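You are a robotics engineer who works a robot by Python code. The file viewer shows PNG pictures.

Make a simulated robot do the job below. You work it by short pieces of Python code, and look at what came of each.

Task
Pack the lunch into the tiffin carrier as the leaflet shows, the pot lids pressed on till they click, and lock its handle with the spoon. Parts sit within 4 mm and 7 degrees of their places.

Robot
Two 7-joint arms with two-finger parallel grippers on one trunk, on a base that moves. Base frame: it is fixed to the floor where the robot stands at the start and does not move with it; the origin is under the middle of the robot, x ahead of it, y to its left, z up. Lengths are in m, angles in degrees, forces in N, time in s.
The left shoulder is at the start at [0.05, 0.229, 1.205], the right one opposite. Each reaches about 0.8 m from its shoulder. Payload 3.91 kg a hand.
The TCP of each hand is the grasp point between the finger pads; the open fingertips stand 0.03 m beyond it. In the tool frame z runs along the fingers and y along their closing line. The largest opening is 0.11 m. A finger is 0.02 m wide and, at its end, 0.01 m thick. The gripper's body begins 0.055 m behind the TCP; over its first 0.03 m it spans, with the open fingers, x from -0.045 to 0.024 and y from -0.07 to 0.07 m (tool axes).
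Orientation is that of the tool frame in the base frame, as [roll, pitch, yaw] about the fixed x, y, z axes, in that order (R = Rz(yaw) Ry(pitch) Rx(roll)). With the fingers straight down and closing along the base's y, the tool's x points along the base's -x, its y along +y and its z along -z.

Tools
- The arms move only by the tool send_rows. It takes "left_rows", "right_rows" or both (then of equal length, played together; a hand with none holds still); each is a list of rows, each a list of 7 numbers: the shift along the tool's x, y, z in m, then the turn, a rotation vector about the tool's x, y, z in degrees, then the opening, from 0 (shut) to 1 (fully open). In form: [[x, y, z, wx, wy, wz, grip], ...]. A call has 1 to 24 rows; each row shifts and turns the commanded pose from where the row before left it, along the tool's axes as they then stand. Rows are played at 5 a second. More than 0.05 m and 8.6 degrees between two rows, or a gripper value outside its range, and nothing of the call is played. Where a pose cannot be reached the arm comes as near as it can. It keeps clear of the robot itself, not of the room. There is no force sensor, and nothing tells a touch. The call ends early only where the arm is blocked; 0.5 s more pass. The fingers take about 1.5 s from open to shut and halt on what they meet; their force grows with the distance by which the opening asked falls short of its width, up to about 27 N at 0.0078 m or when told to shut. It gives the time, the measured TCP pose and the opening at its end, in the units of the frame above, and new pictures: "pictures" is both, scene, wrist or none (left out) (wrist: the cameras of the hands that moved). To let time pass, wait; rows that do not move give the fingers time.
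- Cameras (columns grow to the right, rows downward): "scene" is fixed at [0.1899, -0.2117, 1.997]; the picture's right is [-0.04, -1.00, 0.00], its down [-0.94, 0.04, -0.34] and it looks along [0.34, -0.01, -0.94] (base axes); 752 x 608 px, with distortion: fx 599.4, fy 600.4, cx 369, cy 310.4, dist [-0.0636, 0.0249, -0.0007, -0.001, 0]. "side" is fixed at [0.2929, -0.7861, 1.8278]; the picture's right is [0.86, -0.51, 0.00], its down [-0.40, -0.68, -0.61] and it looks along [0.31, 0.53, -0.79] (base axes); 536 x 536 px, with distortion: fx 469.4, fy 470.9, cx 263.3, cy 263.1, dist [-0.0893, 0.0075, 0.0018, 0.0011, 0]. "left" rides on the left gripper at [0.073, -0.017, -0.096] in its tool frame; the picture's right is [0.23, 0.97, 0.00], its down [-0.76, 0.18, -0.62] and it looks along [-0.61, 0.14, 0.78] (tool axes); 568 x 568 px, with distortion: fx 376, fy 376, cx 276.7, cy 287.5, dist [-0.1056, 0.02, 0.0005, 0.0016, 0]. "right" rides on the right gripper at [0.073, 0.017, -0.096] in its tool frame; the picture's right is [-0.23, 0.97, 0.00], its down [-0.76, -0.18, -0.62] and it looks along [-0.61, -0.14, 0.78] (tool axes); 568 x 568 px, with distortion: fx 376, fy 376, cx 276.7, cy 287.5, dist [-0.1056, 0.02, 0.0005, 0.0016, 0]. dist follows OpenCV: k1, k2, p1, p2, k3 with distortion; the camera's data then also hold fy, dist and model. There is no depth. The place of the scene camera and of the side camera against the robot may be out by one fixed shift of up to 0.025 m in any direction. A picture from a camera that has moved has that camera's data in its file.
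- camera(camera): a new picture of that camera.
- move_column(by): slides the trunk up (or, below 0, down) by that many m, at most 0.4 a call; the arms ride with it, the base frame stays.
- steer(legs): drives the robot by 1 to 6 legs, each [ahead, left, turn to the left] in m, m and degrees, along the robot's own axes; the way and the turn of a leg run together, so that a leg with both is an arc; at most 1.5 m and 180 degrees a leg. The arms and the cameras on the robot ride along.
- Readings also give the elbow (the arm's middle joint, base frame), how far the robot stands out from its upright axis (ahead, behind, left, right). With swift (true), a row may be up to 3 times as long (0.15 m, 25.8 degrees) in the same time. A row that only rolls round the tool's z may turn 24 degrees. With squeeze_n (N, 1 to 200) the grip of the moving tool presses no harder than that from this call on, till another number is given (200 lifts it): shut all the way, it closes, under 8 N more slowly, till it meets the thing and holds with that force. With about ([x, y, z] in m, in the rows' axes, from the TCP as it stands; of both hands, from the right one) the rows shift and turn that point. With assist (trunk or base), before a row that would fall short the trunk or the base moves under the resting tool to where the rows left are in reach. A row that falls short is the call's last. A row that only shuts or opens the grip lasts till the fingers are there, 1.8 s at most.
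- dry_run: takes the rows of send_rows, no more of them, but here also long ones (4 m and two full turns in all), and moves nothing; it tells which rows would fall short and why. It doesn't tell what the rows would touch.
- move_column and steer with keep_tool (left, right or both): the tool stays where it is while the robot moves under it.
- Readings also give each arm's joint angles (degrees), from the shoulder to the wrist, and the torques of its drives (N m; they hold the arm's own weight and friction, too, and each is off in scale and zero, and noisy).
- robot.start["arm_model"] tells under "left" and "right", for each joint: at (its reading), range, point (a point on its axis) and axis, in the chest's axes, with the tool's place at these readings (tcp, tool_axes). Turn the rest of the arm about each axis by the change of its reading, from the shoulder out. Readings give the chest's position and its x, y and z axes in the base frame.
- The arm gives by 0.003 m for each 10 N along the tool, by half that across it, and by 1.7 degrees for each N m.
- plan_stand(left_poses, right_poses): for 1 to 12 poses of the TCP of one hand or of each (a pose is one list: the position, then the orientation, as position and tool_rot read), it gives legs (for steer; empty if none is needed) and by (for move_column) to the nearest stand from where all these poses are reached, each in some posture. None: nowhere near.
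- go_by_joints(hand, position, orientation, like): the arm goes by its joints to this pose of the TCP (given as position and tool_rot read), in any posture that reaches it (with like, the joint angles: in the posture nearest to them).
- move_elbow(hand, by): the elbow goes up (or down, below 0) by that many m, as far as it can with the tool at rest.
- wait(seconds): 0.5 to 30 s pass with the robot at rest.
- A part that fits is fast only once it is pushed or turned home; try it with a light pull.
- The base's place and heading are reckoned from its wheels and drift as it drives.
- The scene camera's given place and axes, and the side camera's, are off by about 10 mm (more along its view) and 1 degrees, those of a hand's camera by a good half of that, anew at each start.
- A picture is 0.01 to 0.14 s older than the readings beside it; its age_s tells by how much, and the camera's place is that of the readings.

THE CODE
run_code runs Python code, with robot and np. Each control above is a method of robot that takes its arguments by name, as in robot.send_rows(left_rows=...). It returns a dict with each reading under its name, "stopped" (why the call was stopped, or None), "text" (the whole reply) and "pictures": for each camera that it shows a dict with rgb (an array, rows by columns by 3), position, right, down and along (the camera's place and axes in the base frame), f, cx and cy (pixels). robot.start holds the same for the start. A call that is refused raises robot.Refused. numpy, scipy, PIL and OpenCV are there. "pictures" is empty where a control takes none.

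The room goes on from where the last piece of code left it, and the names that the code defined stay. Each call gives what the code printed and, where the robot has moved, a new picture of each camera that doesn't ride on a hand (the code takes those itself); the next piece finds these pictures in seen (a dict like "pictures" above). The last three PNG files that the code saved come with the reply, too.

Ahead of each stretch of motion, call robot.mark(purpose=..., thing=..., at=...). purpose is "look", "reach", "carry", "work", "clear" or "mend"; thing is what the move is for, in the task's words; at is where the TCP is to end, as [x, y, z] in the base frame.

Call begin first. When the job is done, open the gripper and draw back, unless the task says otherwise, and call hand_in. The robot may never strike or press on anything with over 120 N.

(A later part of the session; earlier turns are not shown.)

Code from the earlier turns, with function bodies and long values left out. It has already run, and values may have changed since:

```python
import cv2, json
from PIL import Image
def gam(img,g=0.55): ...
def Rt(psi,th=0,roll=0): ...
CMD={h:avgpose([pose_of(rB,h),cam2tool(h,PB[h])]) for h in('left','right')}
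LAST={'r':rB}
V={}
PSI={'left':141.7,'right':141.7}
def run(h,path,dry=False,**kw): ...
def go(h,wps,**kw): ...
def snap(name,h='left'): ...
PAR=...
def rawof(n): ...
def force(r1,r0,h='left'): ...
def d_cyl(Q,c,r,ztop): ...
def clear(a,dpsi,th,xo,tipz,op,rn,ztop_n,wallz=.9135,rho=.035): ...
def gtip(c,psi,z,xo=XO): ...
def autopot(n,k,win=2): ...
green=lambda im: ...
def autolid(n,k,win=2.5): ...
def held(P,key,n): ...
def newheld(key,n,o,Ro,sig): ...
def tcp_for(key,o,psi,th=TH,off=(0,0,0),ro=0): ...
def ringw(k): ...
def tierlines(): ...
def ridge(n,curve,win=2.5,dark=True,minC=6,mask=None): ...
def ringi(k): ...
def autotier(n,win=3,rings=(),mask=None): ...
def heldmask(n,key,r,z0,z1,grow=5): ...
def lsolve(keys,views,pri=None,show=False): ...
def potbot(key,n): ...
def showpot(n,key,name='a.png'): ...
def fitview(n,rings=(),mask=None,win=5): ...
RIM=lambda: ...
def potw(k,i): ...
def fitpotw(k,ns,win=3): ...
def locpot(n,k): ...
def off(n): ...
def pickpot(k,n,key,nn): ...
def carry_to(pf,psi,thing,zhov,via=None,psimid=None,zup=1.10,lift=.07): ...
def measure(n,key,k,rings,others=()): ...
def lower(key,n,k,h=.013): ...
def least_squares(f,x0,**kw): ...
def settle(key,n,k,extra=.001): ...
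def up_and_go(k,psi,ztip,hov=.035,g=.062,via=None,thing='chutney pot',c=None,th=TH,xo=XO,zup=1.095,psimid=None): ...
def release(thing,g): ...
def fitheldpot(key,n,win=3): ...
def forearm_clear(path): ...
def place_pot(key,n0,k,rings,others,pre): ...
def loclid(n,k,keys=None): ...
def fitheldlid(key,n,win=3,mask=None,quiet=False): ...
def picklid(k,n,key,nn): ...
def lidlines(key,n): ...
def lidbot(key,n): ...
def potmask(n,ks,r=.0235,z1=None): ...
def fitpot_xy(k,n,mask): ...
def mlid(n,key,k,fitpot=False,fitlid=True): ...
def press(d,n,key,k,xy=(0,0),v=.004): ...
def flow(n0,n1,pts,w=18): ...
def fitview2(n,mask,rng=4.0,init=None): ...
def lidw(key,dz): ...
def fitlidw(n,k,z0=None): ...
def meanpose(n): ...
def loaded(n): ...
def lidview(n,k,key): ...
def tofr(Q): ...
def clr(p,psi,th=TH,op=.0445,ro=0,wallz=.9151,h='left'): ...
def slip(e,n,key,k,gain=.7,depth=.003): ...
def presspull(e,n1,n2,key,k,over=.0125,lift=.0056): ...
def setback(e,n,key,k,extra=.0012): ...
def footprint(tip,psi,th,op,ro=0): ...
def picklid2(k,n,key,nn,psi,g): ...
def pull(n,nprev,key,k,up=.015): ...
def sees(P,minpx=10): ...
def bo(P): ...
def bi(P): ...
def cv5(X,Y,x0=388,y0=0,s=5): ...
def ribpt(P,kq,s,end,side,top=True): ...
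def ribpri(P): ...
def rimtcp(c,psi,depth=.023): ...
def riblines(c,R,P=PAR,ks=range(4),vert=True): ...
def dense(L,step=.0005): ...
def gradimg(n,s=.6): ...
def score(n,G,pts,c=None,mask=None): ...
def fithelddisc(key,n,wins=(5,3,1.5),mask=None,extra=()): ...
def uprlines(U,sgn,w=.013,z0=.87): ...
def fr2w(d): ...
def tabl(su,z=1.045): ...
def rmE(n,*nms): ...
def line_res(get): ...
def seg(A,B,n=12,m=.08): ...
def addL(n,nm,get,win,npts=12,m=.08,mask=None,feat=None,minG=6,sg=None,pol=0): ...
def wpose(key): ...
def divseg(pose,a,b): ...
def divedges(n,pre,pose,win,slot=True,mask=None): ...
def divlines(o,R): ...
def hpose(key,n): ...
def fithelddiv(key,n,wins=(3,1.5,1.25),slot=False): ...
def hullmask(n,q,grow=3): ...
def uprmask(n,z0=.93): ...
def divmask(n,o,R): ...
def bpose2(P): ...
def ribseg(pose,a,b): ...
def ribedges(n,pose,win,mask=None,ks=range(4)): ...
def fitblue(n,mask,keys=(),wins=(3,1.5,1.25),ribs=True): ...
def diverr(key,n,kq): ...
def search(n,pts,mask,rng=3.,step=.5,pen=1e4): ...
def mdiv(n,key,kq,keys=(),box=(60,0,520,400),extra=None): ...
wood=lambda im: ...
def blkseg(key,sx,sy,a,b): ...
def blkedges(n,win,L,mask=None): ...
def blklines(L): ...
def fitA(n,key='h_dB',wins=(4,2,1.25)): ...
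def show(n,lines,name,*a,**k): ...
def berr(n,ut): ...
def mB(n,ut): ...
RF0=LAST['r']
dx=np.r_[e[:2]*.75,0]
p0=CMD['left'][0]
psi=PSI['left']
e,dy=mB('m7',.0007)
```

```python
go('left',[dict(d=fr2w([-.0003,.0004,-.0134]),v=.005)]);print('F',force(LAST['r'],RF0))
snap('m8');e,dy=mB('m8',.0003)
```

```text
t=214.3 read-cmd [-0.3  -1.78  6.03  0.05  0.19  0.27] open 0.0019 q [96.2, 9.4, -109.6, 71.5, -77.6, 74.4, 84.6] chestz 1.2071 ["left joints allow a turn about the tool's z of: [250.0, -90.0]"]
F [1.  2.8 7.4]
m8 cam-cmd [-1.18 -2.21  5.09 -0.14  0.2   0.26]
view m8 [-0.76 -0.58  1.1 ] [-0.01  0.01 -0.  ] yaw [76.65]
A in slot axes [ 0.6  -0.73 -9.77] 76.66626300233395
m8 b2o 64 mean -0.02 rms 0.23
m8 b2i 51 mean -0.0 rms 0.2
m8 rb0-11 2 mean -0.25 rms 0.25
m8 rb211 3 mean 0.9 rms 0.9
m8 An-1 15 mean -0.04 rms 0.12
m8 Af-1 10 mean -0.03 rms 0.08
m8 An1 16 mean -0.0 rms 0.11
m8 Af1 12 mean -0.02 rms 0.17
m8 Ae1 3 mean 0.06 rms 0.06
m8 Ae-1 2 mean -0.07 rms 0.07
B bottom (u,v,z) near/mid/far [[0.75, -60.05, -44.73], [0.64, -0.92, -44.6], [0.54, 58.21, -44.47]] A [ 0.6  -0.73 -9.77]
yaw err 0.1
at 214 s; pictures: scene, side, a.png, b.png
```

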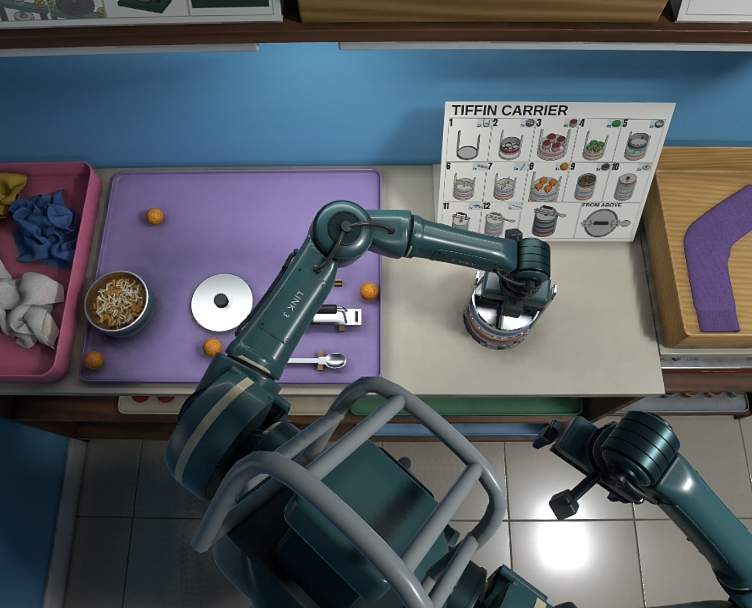

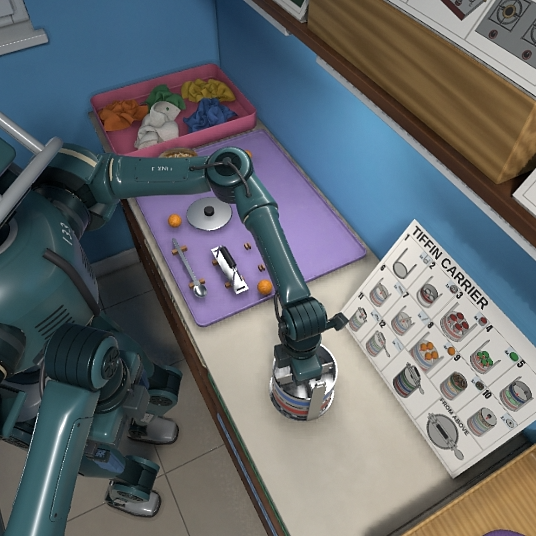

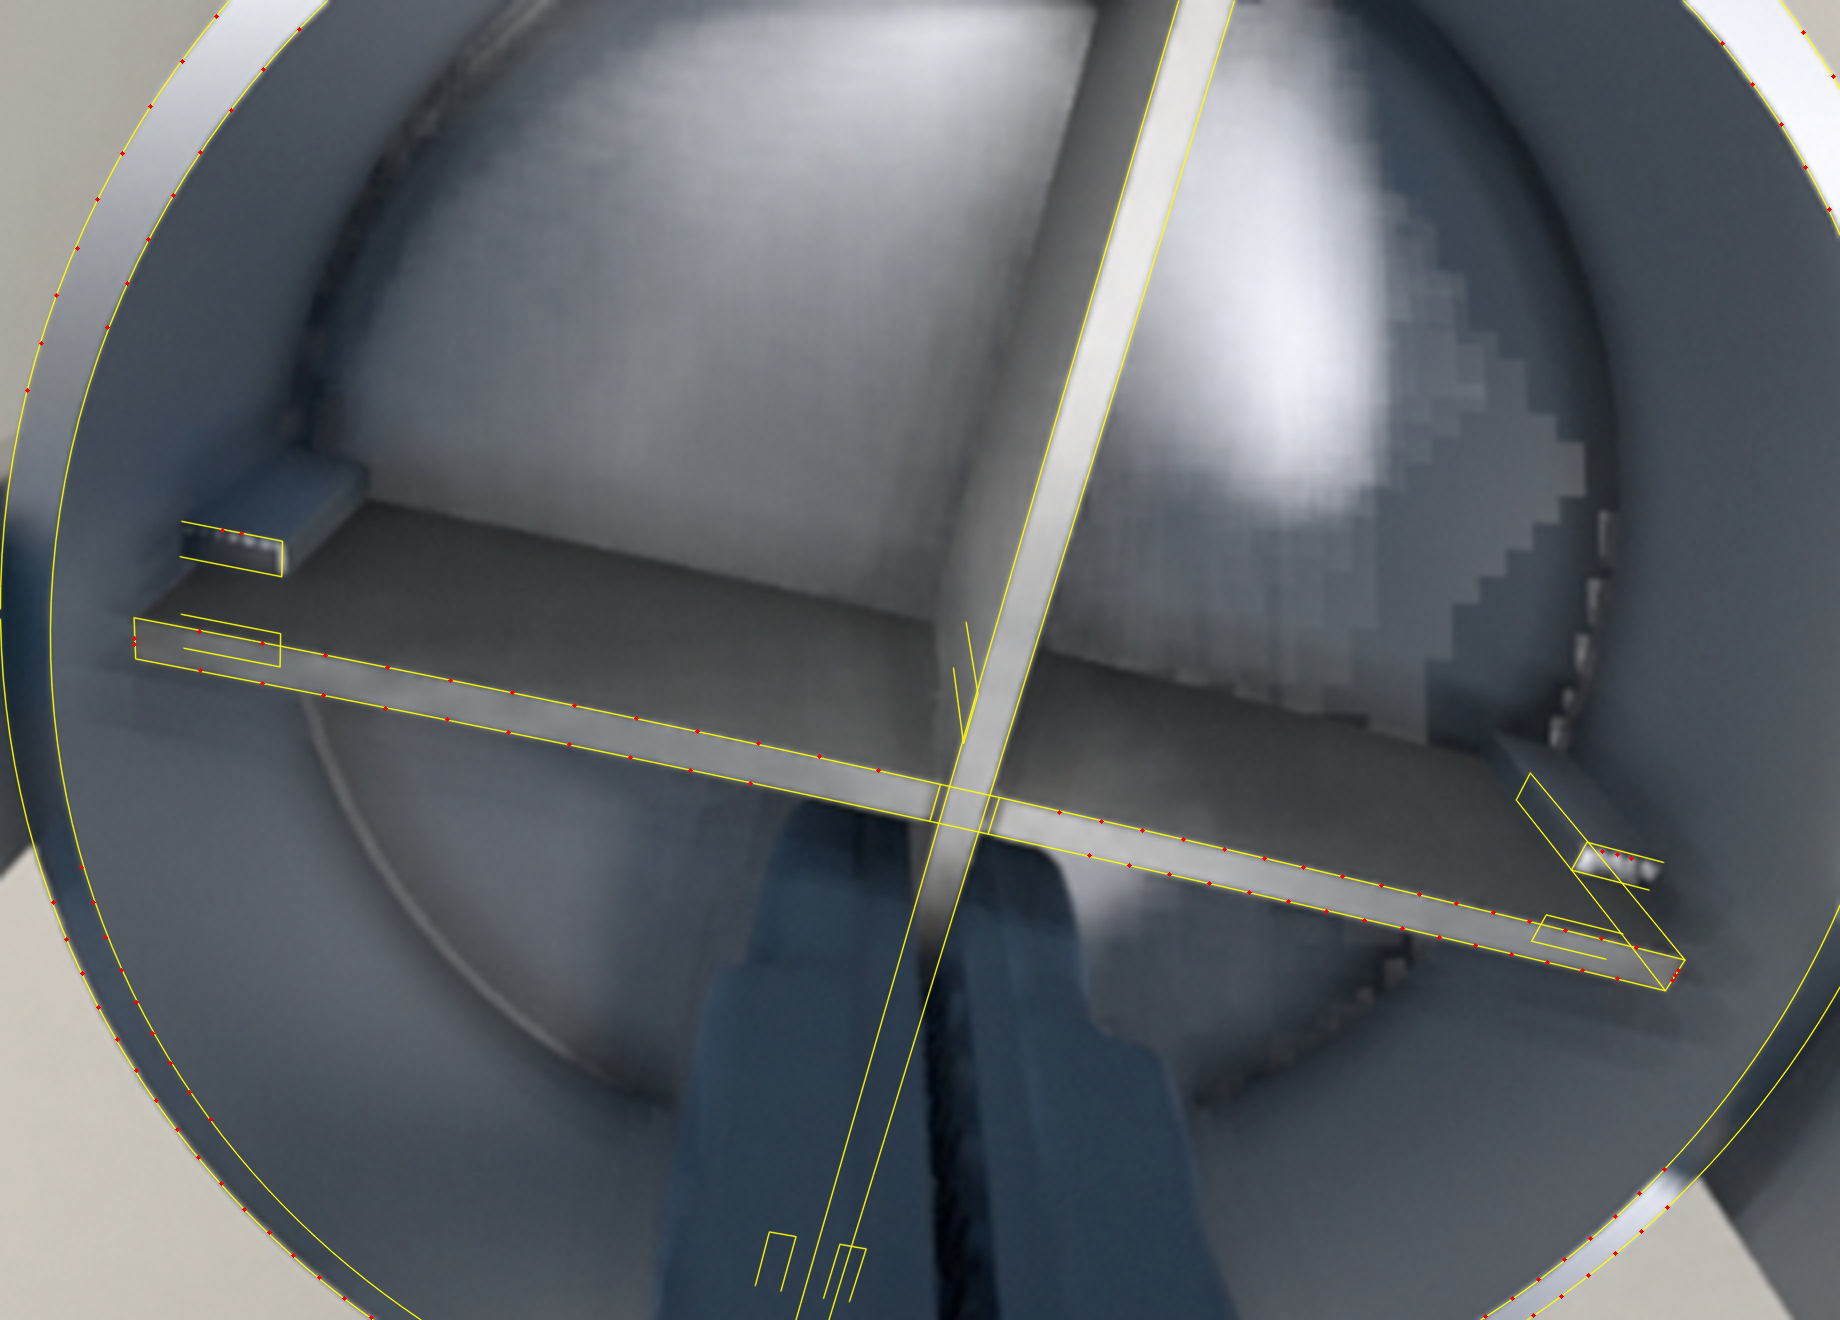

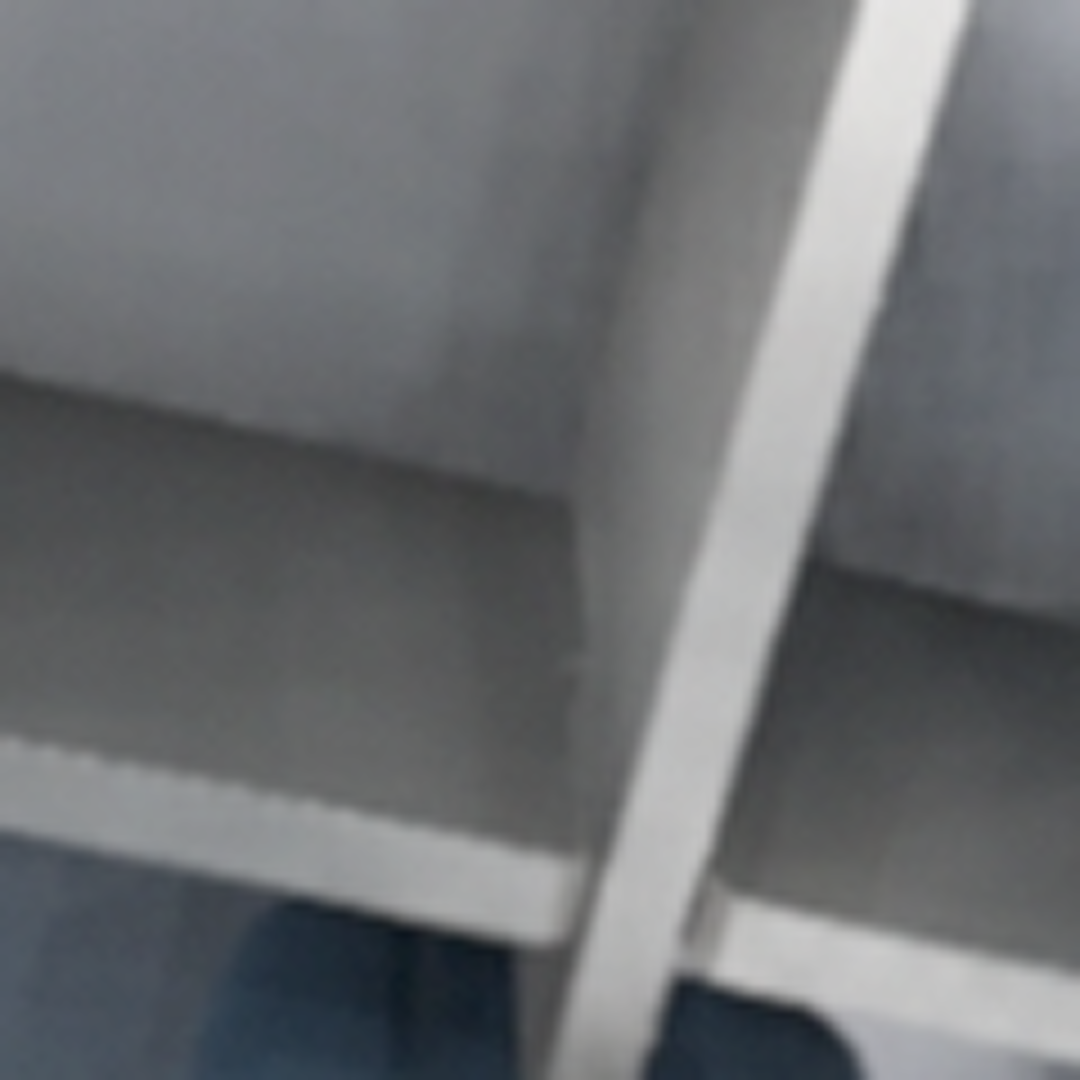

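```python
print(sees(np.array([.80,-.55,.95]),0)[:12]);print(sees(np.array([.78,-.56,.92]),0)[:12])
ims=[]
for n in('sc_i0','sc_h0','sc_g0','sc_j0','sc_k0','sc_m0'): ims.append(rawof(n).astype(np.float32))
S=np.mean(ims,0).astype(np.uint8)
ims=[rawof(n).astype(np.float32) for n in('si_i0','si_h0','si_g0','si_j0','si_k0','si_m0')];S2=np.mean(ims,0).astype(np.uint8)
A=cv2.resize(S[160:210,520:570],None,fx=18,fy=18,interpolation=cv2.INTER_CUBIC);B=cv2.resize(S2[330:380,402:452],None,fx=18,fy=18,interpolation=cv2.INTER_CUBIC)
Image.fromarray(np.hstack([A,B])).save('a.png')
import glob;print(glob.glob('*.png')[:60])
Image.fromarray(np.vstack([np.hstack([gam(rawof(n),.8) for n in r]) for r in(('r0','rA','rB'),('l0','lA','lB'))])).save('b.png')
```

```text
[('lA', np.float64(0.55), [180.0, 361.0]), ('lB', np.float64(0.53), [195.0, 354.0]), ('sc_a7', np.float64(1.27), [527.0, 192.0]), ('si_a7', np.float64(1.03), [416.0, 346.0]), ('sc_a8', np.float64(1.27), [527.0, 192.0]), ('si_a8', np.float64(1.03), [416.0, 346.0]), ('sc_a11', np.float64(1.27), [527.0, 192.0]), ('si_a11', np.float64(1.03), [416.0, 346.0]), ('sc_g0', np.float64(1.27), [527.0, 192.0]), ('si_g0', np.float64(1.03), [416.0, 346.0]), ('sc_h0', np.float64(1.27), [527.0, 192.0]), ('si_h0', np.float64(1.03), [416.0, 346.0])]
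[('lA', np.float64(0.56), [171.0, 338.0]), ('lB', np.float64(0.55), [185.0, 331.0]), ('sc_a7', np.float64(1.29), [529.0, 208.0]), ('si_a7', np.float64(1.05), [408.0, 361.0]), ('sc_a8', np.float64(1.29), [529.0, 208.0]), ('si_a8', np.float64(1.05), [408.0, 361.0]), ('sc_a11', np.float64(1.29), [529.0, 208.0]), ('si_a11', np.float64(1.05), [408.0, 361.0]), ('sc_g0', np.float64(1.29), [529.0, 208.0]), ('si_g0', np.float64(1.05), [408.0, 361.0]), ('sc_h0', np.float64(1.29), [529.0, 208.0]), ('si_h0', np.float64(1.05), [408.0, 361.0])]
['leaf2.png', 'tray.png', 'leaf.png', 'a.png', 'side2.png', 'c.png', 'left.png', 'b.png', 'right.png']
at 214 s; pictures: a.png, b.png
```

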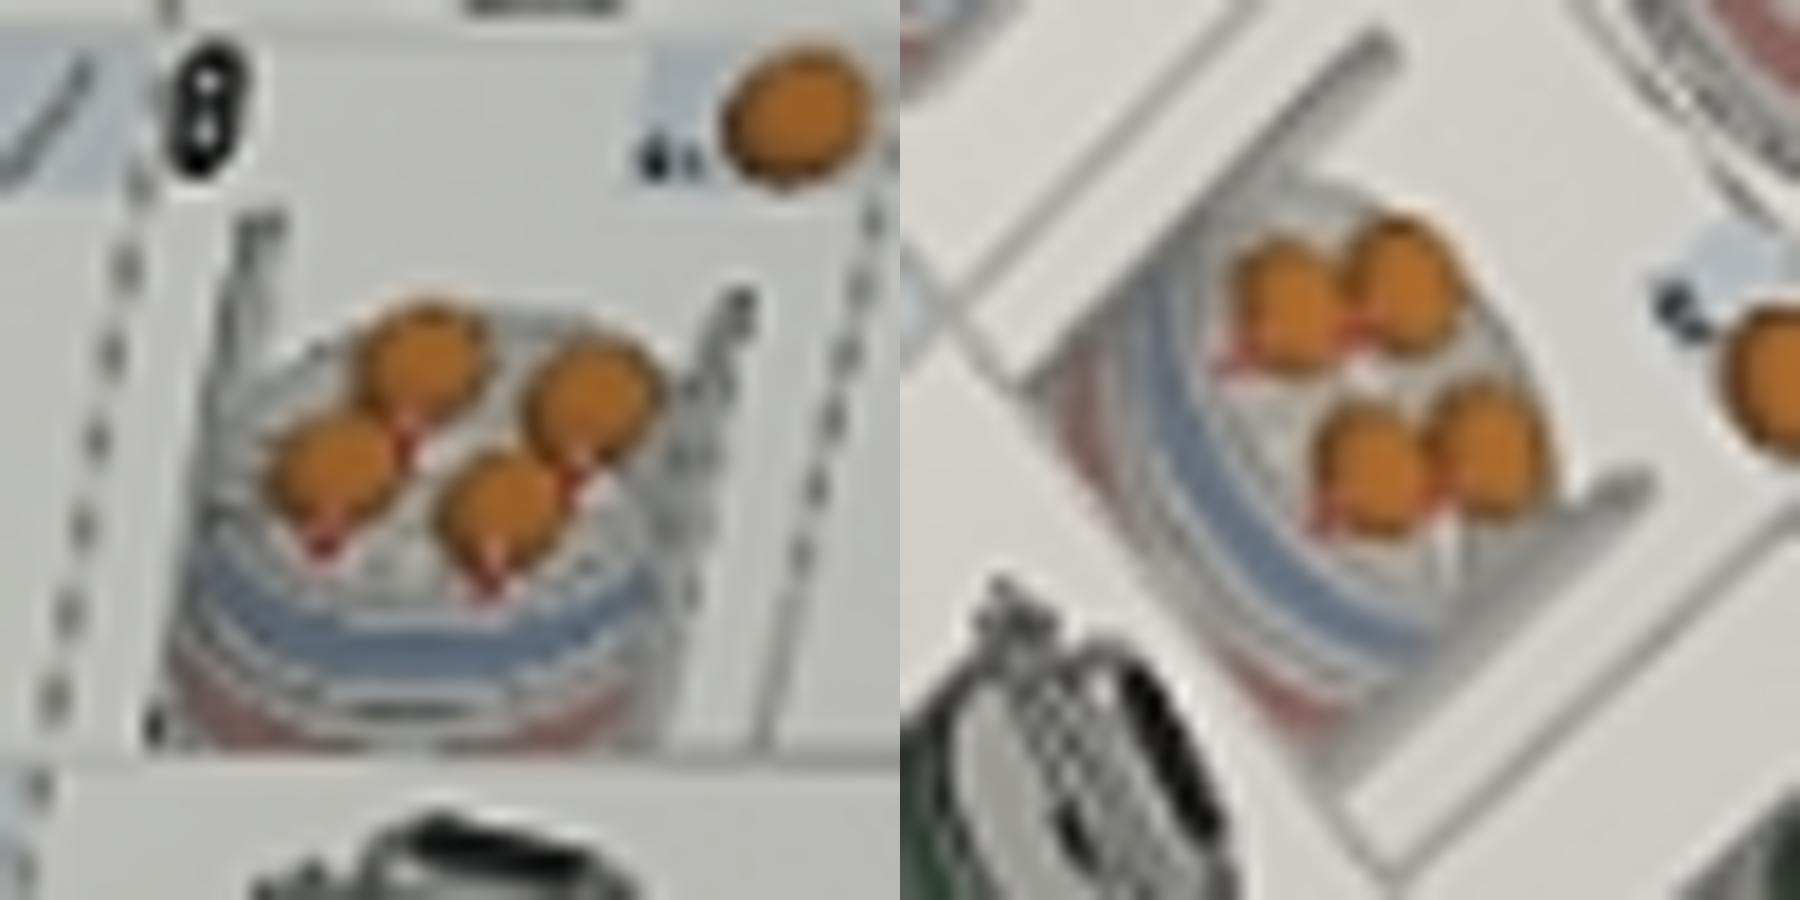

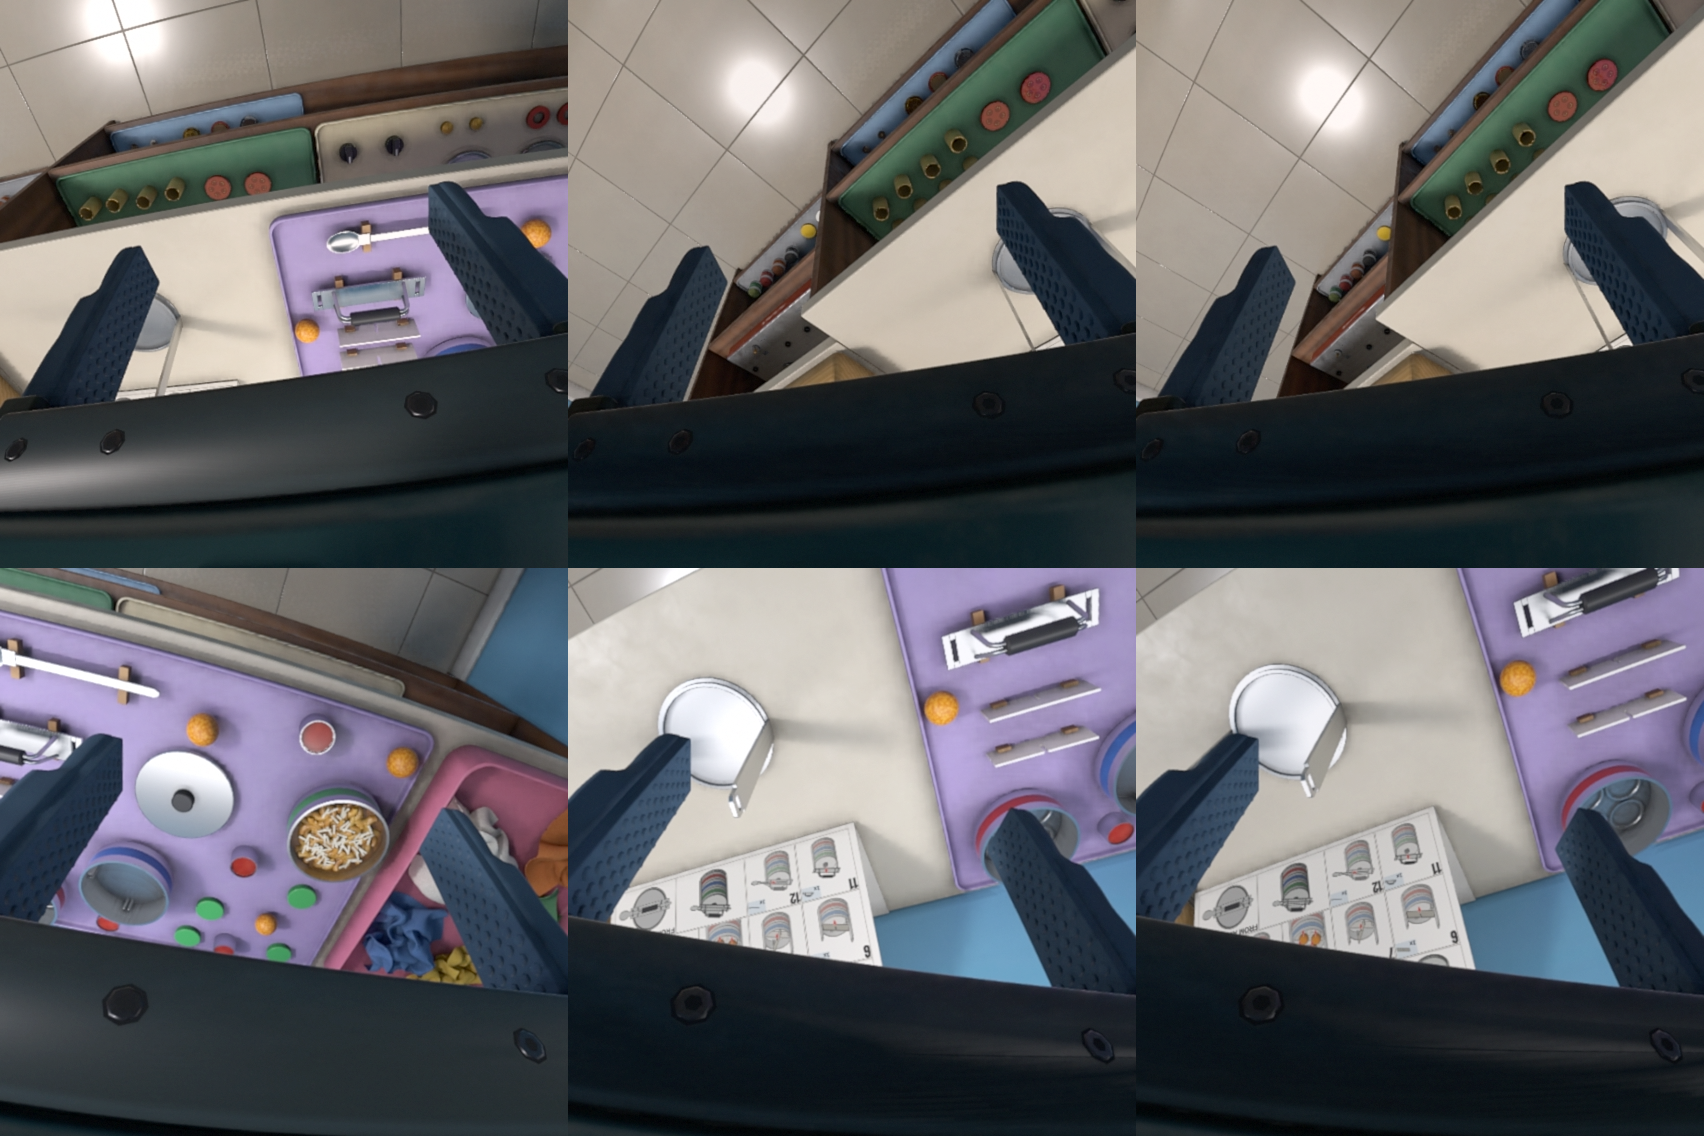

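```python
import inspect, time
from PIL import Image
import cv2
c=robot.camera(camera='scene')['pictures']['scene']
im=c['rgb']
Image.fromarray(cv2.resize(im,None,fx=2,fy=2,interpolation=cv2.INTER_CUBIC)).save('s_a.png')
c2=robot.camera(camera='side')['pictures']['side']
Image.fromarray(cv2.resize(c2['rgb'],None,fx=2.5,fy=2.5,interpolation=cv2.INTER_CUBIC)).save('s_b.png')
import os
print(sorted(os.listdir('.'))[:400])
print(list(V.keys()))
```

```text
['.link', '.mark', '.new', '.shown', 'a.png', 'b.png', 'c.png', 'leaf.png', 'leaf2.png', 'left.png', 'now.json', 'pics', 'printed.txt', 'right.png', 's_a.png', 's_b.png', 'side2.png', 'tray.png']
['l0', 'r0', 'lA', 'rA', 'lB', 'rB', 'a1', 'a2', 'a3', 'a4', 'a5', 'a6', 'a7', 'sc_a7', 'si_a7', 'a8', 'sc_a8', 'si_a8', 'a9', 'a10', 'a11', 'sc_a11', 'si_a11', 'b1', 'b2', 'b3', 'b4', 'b5', 'b6', 'c1', 'c2', 'c3', 'c4', 'c5', 'c6', 'd1', 'd2', 'd3', 'd4', 'd5', 'd6', 'e1', 'e2', 'e3', 'e4', 'e5', 'e6', 'f1', 'f2', 'f3', 'f4', 'f5', 'f6', 'f7', 'f8', 'f9', 'f10', 'f11', 'g0', 'sc_g0', 'si_g0', 'g1', 'g2', 'g3', 'g4', 'g5', 'g6', 'g7', 'h0', 'sc_h0', 'si_h0', 'h1', 'h2', 'h3', 'h4', 'h5', 'h6', 'h7', 'h8', 'i0', 'sc_i0', 'si_i0', 'i1', 'i2', 'i3', 'i4', 'i5', 'i6', 'i7', 'j0', 'sc_j0', 'si_j0', 'j1', 'j2', 'j3', 'sc_j3', 'si_j3', 'j4', 'j5', 'j6', 'k0', 'sc_k0', 'si_k0', 'k1', 'k2', 'k3', 'k4', 'k5', 'k6', 'k7', 'm0', 'sc_m0', 'si_m0', 'm1', 'm2', 'm3', 'sc_m3', 'si_m3', 'm4', 'm5', 'm6', 'm7', 'm8']
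at 214 s; pictures: s_a.png, s_b.png
```

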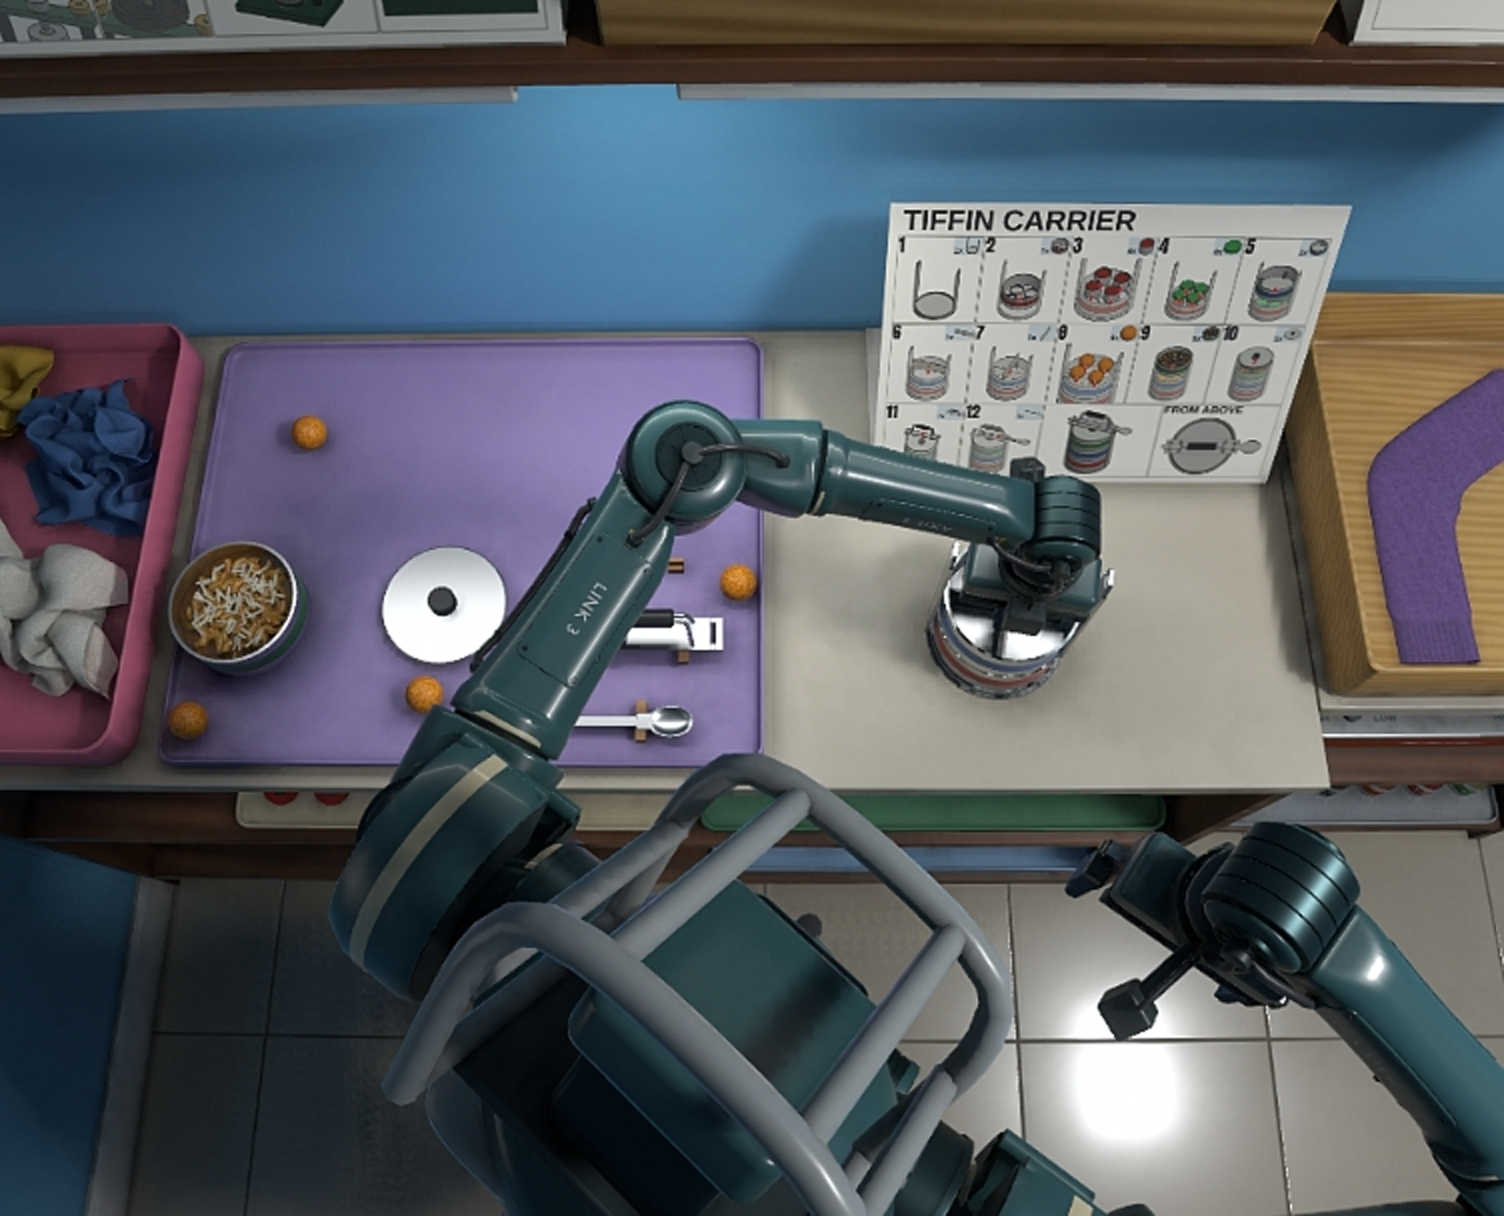

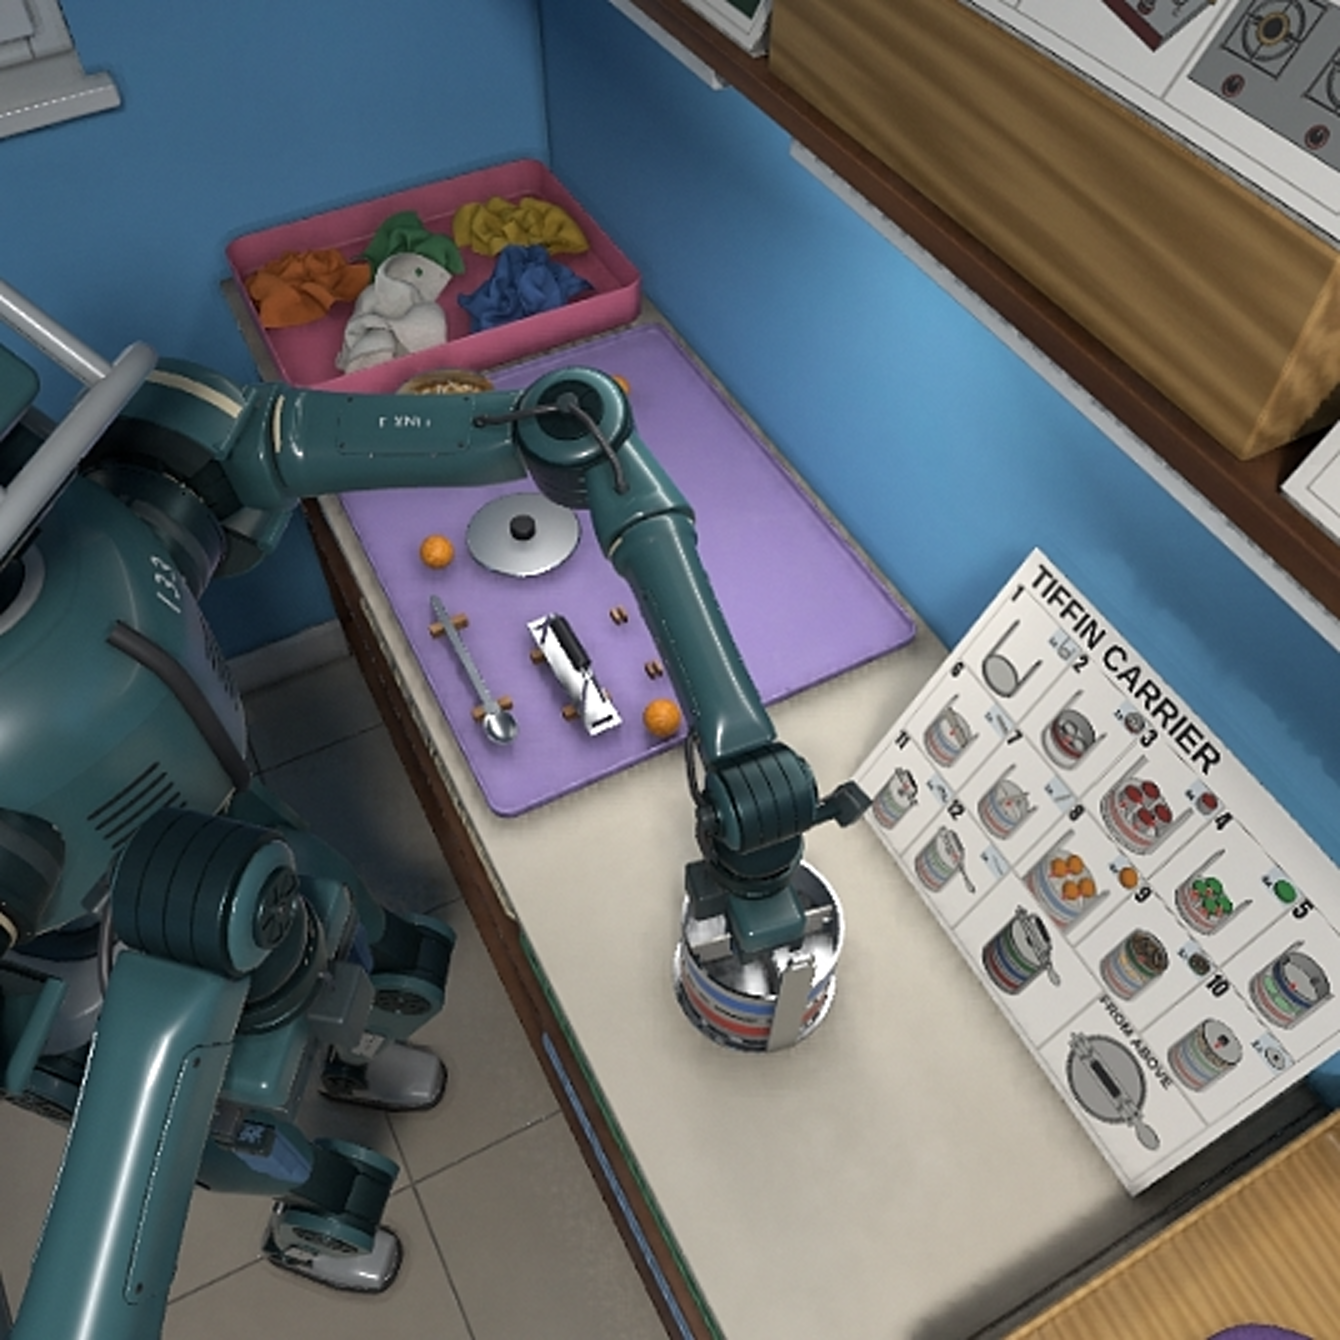

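```python
from scipy.optimize import differential_evolution, minimize
def boxedge(lo,hi,st=.002):
    P=[]
    for ax in range(3):
        o=[a for a in range(3) if a!=ax];t=np.linspace(lo[ax],hi[ax],max(2,int((hi[ax]-lo[ax])/st)+1))
        for a in(lo[o[0]],hi[o[0]]):
            for b in(lo[o[1]],hi[o[1]]):
                q=np.zeros((len(t),3));q[:,ax]=t;q[:,o[0]]=a;q[:,o[1]]=b;P.append(q)
    return np.vstack(P)
def sdbox(Q,lo,hi):
    d=np.abs(Q-(np.array(lo)+hi)/2)-(np.array(hi)-lo)/2;return np.linalg.norm(np.clip(d,0,None),axis=1)+np.minimum(d.max(1),0)
def fingerpts(op):
    o=op/2;f=np.vstack([boxedge([-.01,o,.002],[.01,o+.01,.03],.001),boxedge([-.01,o,-.045],[.01,o+.0145,.002],.002)]);return np.vstack([f,f*[1,-1,1]])
UPP=np.vstack([boxedge([.0663,-.013,.98],[.07,.013,1.026],.002),boxedge([.0663,-.01,1.026],[.07,.01,1.045],.002)]);UPP=np.vstack([UPP,UPP*[-1,1,1]])
def lad_clr(pf,Rf,op):
    F=fingerpts(op)@Rf.T+pf;A=np.abs(F)
    dA=sdbox(F,[-.06,-.00145,.9],[.06,.00145,.951]).min();dB=sdbox(F,[-.00145,-.06,.9],[.00145,.06,.951]).min()
    rib=min(sdbox(A,[.0535,0,.9],[.062,.0049,.938]).min(),sdbox(A,[0,.0535,.9],[.0049,.062,.938]).min())
    d=np.c_[.0613-np.hypot(F[:,0],F[:,1]),F[:,2]-.961];w=(np.linalg.norm(np.clip(d,0,None),axis=1)+np.minimum(d.max(1),0)).min()
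    U=(UPP-pf)@Rf
    b=min(sdbox(U,[-.023,-.055,-.101],[.024,.055,-.055]).min(),sdbox(U,[-.045,-.016,-.1],[-.02,.016,-.058]).min(),sdbox(U,[-.011,-op/2-.017,-.058],[.011,op/2+.017,.002]).min(),sdbox(U,[.03,-.036,-.135],[.102,.004,-.094]).min())
    return np.array([dA,dB,rib,w,b])
def lad_pose(x,h,dep):
    ps,th,ro,du,dv,xo=x;Rf=Rt(ps,th,ro);ball=np.array([.026+du,.026+dv,.9336+h])
    return ball-Rf@np.array([xo,0,.03-dep]),Rf
def lad_cost(x,h,dep,op,lim):
    c=lad_clr(*lad_pose(x,h,dep),op);c[4]-=.0015
    return -c.min()*1000+5000*max(0,np.hypot(x[3],x[4])-lim)
t0=time.time()
for ps0 in(45,225):
  for h in(0,.005,.010,.015):
    bb=[(ps0-50,ps0+50),(-35,35),(-30,30),(-.002,.002),(-.002,.002),(-.006,.006)]
    r=differential_evolution(lad_cost,bb,args=(h,.003,.0375,.002),popsize=8,maxiter=45,seed=1,polish=False,tol=0)
    print(ps0,h,round(-r.fun,2),(r.x*[1,1,1,1e3,1e3,1e3]).round(1),(lad_clr(*lad_pose(r.x,h,.003),.0375)*1e3).round(1),round(time.time()-t0))
```

```text
45 0 -0.95 [15.5  4.7  2.6 -1.1 -1.3  5.3] [-0.9  0.9  4.2 -0.6  2.6] 4
45 0.005 -1.18 [ 34.  -23.6  26.2  -1.3  -0.2  -5.8] [-1.2  1.3  5.9  3.2 11. ] 8
45 0.01 -0.94 [ 6.6  3.3  1.  -1.6 -1.2  1.6] [-0.9  8.   6.1 -0.8  9.4] 14
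45 0.015 1.28 [ 44.4  -8.3 -15.1   1.7  -1.   -5.5] [1.3 1.3 9.4 1.3 6.2] 19
225 0 -1.24 [225.   27.5 -19.3   1.1  -0.8   1.4] [-1.2 -1.2  5.5  1.8  4.3] 23
225 0.005 -0.92 [257.6  -6.7  11.3  -1.   -1.2  -2.2] [ 5.7 -0.9  6.   0.4  5.8] 28
225 0.01 -0.93 [260.3 -18.   15.3  -0.3   0.6  -4.5] [ 8.3 -0.9 15.3 -0.5 14.6] 32
225 0.015 0.97 [223.    8.   16.4   1.3  -1.3   5.7] [1.7 1.4 9.6 1.  6.6] 37
at 214 s; pictures: none, as the robot has not moved
```

```python
def q2(a,b):
    d=np.c_[a,b];return (np.linalg.norm(np.clip(d,0,None),axis=1)+np.minimum(d.max(1),0)).min()
FP={}
def lad_clr(pf,Rf,op):
    if op not in FP: FP[op]=fingerpts(op)
    F=FP[op]@Rf.T+pf;A=np.abs(F)
    dA=q2(F[:,1]-.00145,F[:,2]-.951);dB=q2(F[:,0]-.00145,F[:,2]-.951)
    rib=min(sdbox(A,[.0535,0,.9],[.062,.0049,.938]).min(),sdbox(A,[0,.0535,.9],[.0049,.062,.938]).min())
    w=q2(.0613-np.hypot(F[:,0],F[:,1]),F[:,2]-.961)
    U=(UPP-pf)@Rf
    b=min(sdbox(U,[-.023,-.055,-.101],[.024,.055,-.055]).min(),sdbox(U,[-.045,-.016,-.1],[-.02,.016,-.058]).min(),sdbox(U,[-.011,-op/2-.017,-.058],[.011,op/2+.017,.002]).min(),sdbox(U,[.03,-.036,-.135],[.102,.004,-.094]).min())
    return np.array([dA,dB,rib,w,b])
t0=time.time()
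for ps0 in(45,):
  for dep,h in((.003,0),(.003,.004),(.003,.008),(.003,.012),(.003,.016),(.003,.020)):
    bb=[(ps0-50,ps0+50),(-35,35),(-30,30),(-.002,.002),(-.002,.002),(-.006,.006)]
    r=differential_evolution(lad_cost,bb,args=(h,dep,.0375,.002),popsize=10,maxiter=70,seed=1,polish=False,tol=0)
    print(ps0,h,round(-r.fun,2),(r.x*[1,1,1,1e3,1e3,1e3]).round(1),(lad_clr(*lad_pose(r.x,h,dep),.0375)*1e3).round(1),round(time.time()-t0))
```

```text
45 0 -0.35 [ 42.7 -11.2  -8.4   1.9  -0.4  -6. ] [-0.3 -0.4  3.7 -0.4  1.2] 9
45 0.004 0.2 [ 44.1 -10.3  -7.5   1.8  -0.3  -5.9] [0.2 0.2 4.1 0.2 1.7] 19
45 0.008 0.5 [44.4 -9.5 -9.4  2.   0.  -5.3] [0.5 0.5 7.2 0.5 2.1] 27
45 0.012 0.73 [ 44.8  -7.3 -13.2   1.7   0.1  -5.4] [0.8 0.7 8.2 0.7 3.8] 36
45 0.016 1.72 [ 43.5  -7.9 -14.4   1.3  -1.5  -5.6] [1.7 1.7 9.6 1.7 4.9] 44
45 0.02 2.59 [ 32.8  -8.9 -12.1   1.2  -1.6  -1. ] [ 2.7  2.6 10.9  2.6 10.9] 54
at 214 s; pictures: none, as the robot has not moved
```

```python
for k in('O1','O2','O3','O4'): print(k,PAR['P_'+k]);print(sees(PAR['P_'+k][:3]))
show('m8',[],'a.png',s=2);show('m1',[],'b.png',s=2);show('j1',[],'c.png',s=2)
```

```text
O1 [0.81424429 0.22996091 0.88315495]
[('l0', np.float64(0.62), [265.0, 356.0]), ('sc_a7', np.float64(1.37), [154.0, 216.0]), ('si_a7', np.float64(1.48), [246.0, 155.0]), ('sc_a8', np.float64(1.37), [154.0, 216.0]), ('si_a8', np.float64(1.48), [246.0, 155.0]), ('sc_a11', np.float64(1.37), [154.0, 216.0]), ('si_a11', np.float64(1.48), [246.0, 155.0]), ('c1', np.float64(0.17), [549.0, 160.0]), ('g0', np.float64(0.22), [247.0, 305.0]), ('sc_g0', np.float64(1.37), [154.0, 216.0]), ('si_g0', np.float64(1.48), [246.0, 155.0]), ('g1', np.float64(0.2), [247.0, 355.0]), ('sc_h0', np.float64(1.37), [154.0, 216.0]), ('si_h0', np.float64(1.48), [246.0,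 155.0]), ('sc_i0', np.float64(1.37), [154.0, 216.0]), ('si_i0', np.float64(1.48), [246.0, 155.0]), ('sc_j0', np.float64(1.37), [154.0, 216.0]), ('si_j0', np.float64(1.48), [246.0, 155.0]), ('sc_j3', np.float64(1.37), [154.0, 216.0]), ('si_j3', np.float64(1.48), [246.0, 155.0]), ('sc_k0', np.float64(1.37), [154.0, 216.0]), ('si_k0', np.float64(1.48), [246.0, 155.0]), ('sc_m0', np.float64(1.37), [154.0, 216.0]), ('si_m0', np.float64(1.48), [246.0, 155.0]), ('sc_m3', np.float64(1.37), [154.0, 216.0]), ('si_m3', np.float64(1.48), [246.0, 155.0])]
O2 [0.51770587 0.08788211 0.88322135]
[('l0', np.float64(0.45), [202.0, 161.0]), ('r0', np.float64(0.56), [535.0, 234.0]), ('sc_a7', np.float64(1.21), [212.0, 347.0]), ('si_a7', np.float64(1.3), [174.0, 220.0]), ('sc_a8', np.float64(1.21), [212.0, 347.0]), ('si_a8', np.float64(1.3), [174.0, 220.0]), ('sc_a11', np.float64(1.21), [212.0, 347.0]), ('si_a11', np.float64(1.3), [174.0, 220.0]), ('sc_g0', np.float64(1.21), [212.0, 347.0]), ('si_g0', np.float64(1.3), [174.0, 220.0]), ('sc_h0', np.float64(1.21), [212.0, 347.0]), ('si_h0', np.float64(1.3), [174.0, 220.0]), ('sc_i0', np.float64(1.21), [212.0, 347.0]), ('si_i0', np.float64(1.3), [174.0, 220.0]), ('sc_j0', np.float64(1.21), [212.0, 347.0]), ('si_j0', np.float64(1.3), [174.0, 220.0]), ('sc_j3', np.float64(1.21), [212.0, 347.0]), ('si_j3', np.float64(1.3), [174.0, 220.0]), ('sc_k0', np.float64(1.21), [212.0, 347.0]), ('si_k0', np.float64(1.3), [174.0, 220.0]), ('sc_m0', np.float64(1.21), [212.0, 347.0]), ('si_m0', np.float64(1.3), [174.0, 220.0]), ('sc_m3', np.float64(1.21), [212.0, 347.0]), ('si_m3', np.float64(1.3), [174.0, 220.0])]
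O3 [ 0.62397946 -0.22357408  0.88325513]
[('r0', np.float64(0.56), [307.0, 331.0]), ('lA', np.float64(0.44), [373.0, 140.0]), ('lB', np.float64(0.44), [382.0, 110.0]), ('a1', np.float64(0.31), [308.0, 25.0]), ('a2', np.float64(0.27), [551.0, 80.0]), ('a7', np.float64(0.46), [177.0, 322.0]), ('sc_a7', np.float64(1.21), [369.0, 291.0]), ('si_a7', np.float64(1.14), [265.0, 286.0]), ('a8', np.float64(0.43), [171.0, 347.0]), ('sc_a8', np.float64(1.21), [369.0, 291.0]), ('si_a8', np.float64(1.14), [265.0, 286.0]), ('a11', np.float64(0.45), [178.0, 329.0]), ('sc_a11', np.float64(1.21), [369.0, 291.0]), ('si_a11', np.float64(1.14), [265.0, 286.0]), ('c3', np.float64(0.37), [452.0, 294.0]), ('d3', np.float64(0.35), [27.0, 219.0]), ('sc_g0', np.float64(1.21), [369.0, 291.0]), ('si_g0', np.float64(1.14), [265.0, 286.0]), ('sc_h0', np.float64(1.21), [369.0, 291.0]), ('si_h0', np.float64(1.14), [265.0, 286.0]), ('h2', np.float64(0.35), [459.0, 332.0]), ('sc_i0', np.float64(1.21), [369.0, 291.0]), ('si_i0', np.float64(1.14), [265.0, 286.0]), ('sc_j0', np.float64(1.21), [369.0, 291.0]), ('si_j0', np.float64(1.14), [265.0, 286.0]), ('sc_j3', np.float64(1.21), [369.0, 291.0]), ('si_j3', np.float64(1.14), [265.0, 286.0]), ('sc_k0', np.float64(1.21), [369.0, 291.0]), ('si_k0', np.float64(1.14), [265.0, 286.0]), ('sc_m0', np.float64(1.21), [369.0, 291.0]), ('si_m0', np.float64(1.14), [265.0, 286.0]), ('sc_m3', np.float64(1.21), [369.0, 291.0]), ('si_m3', np.float64(1.14), [265.0, 286.0])]
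O4 [0.49892153 0.32195372 0.88317552]
[('l0', np.float64(0.48), [402.0, 194.0]), ('sc_a7', np.float64(1.29), [94.0, 360.0]), ('si_a7', np.float64(1.47), [138.0, 173.0]), ('sc_a8', np.float64(1.29), [94.0, 360.0]), ('si_a8', np.float64(1.47), [138.0, 173.0]), ('sc_a11', np.float64(1.29), [94.0, 360.0]), ('si_a11', np.float64(1.47), [138.0, 173.0]), ('e1', np.float64(0.18), [15.0, 134.0]), ('g0', np.float64(0.45), [556.0, 405.0]), ('sc_g0', np.float64(1.29), [94.0, 360.0]), ('si_g0', np.float64(1.47), [138.0, 173.0]), ('sc_h0', np.float64(1.29), [94.0, 360.0]), ('si_h0', np.float64(1.47), [138.0, 173.0]), ('sc_i0', np.float64(1.29), [94.0, 360.0]), ('si_i0', np.float64(1.47), [138.0, 173.0]), ('sc_j0', np.float64(1.29), [94.0, 360.0]), ('si_j0', np.float64(1.47), [138.0, 173.0]), ('sc_j3', np.float64(1.29), [94.0, 360.0]), ('si_j3', np.float64(1.47), [138.0, 173.0]), ('sc_k0', np.float64(1.29), [94.0, 360.0]), ('si_k0', np.float64(1.47), [138.0, 173.0]), ('sc_m0', np.float64(1.29), [94.0, 360.0]), ('si_m0', np.float64(1.47), [138.0, 173.0]), ('sc_m3', np.float64(1.29), [94.0, 360.0]), ('si_m3', np.float64(1.47), [138.0, 173.0])]
at 214 s; pictures: a.png, b.png, c.png
```

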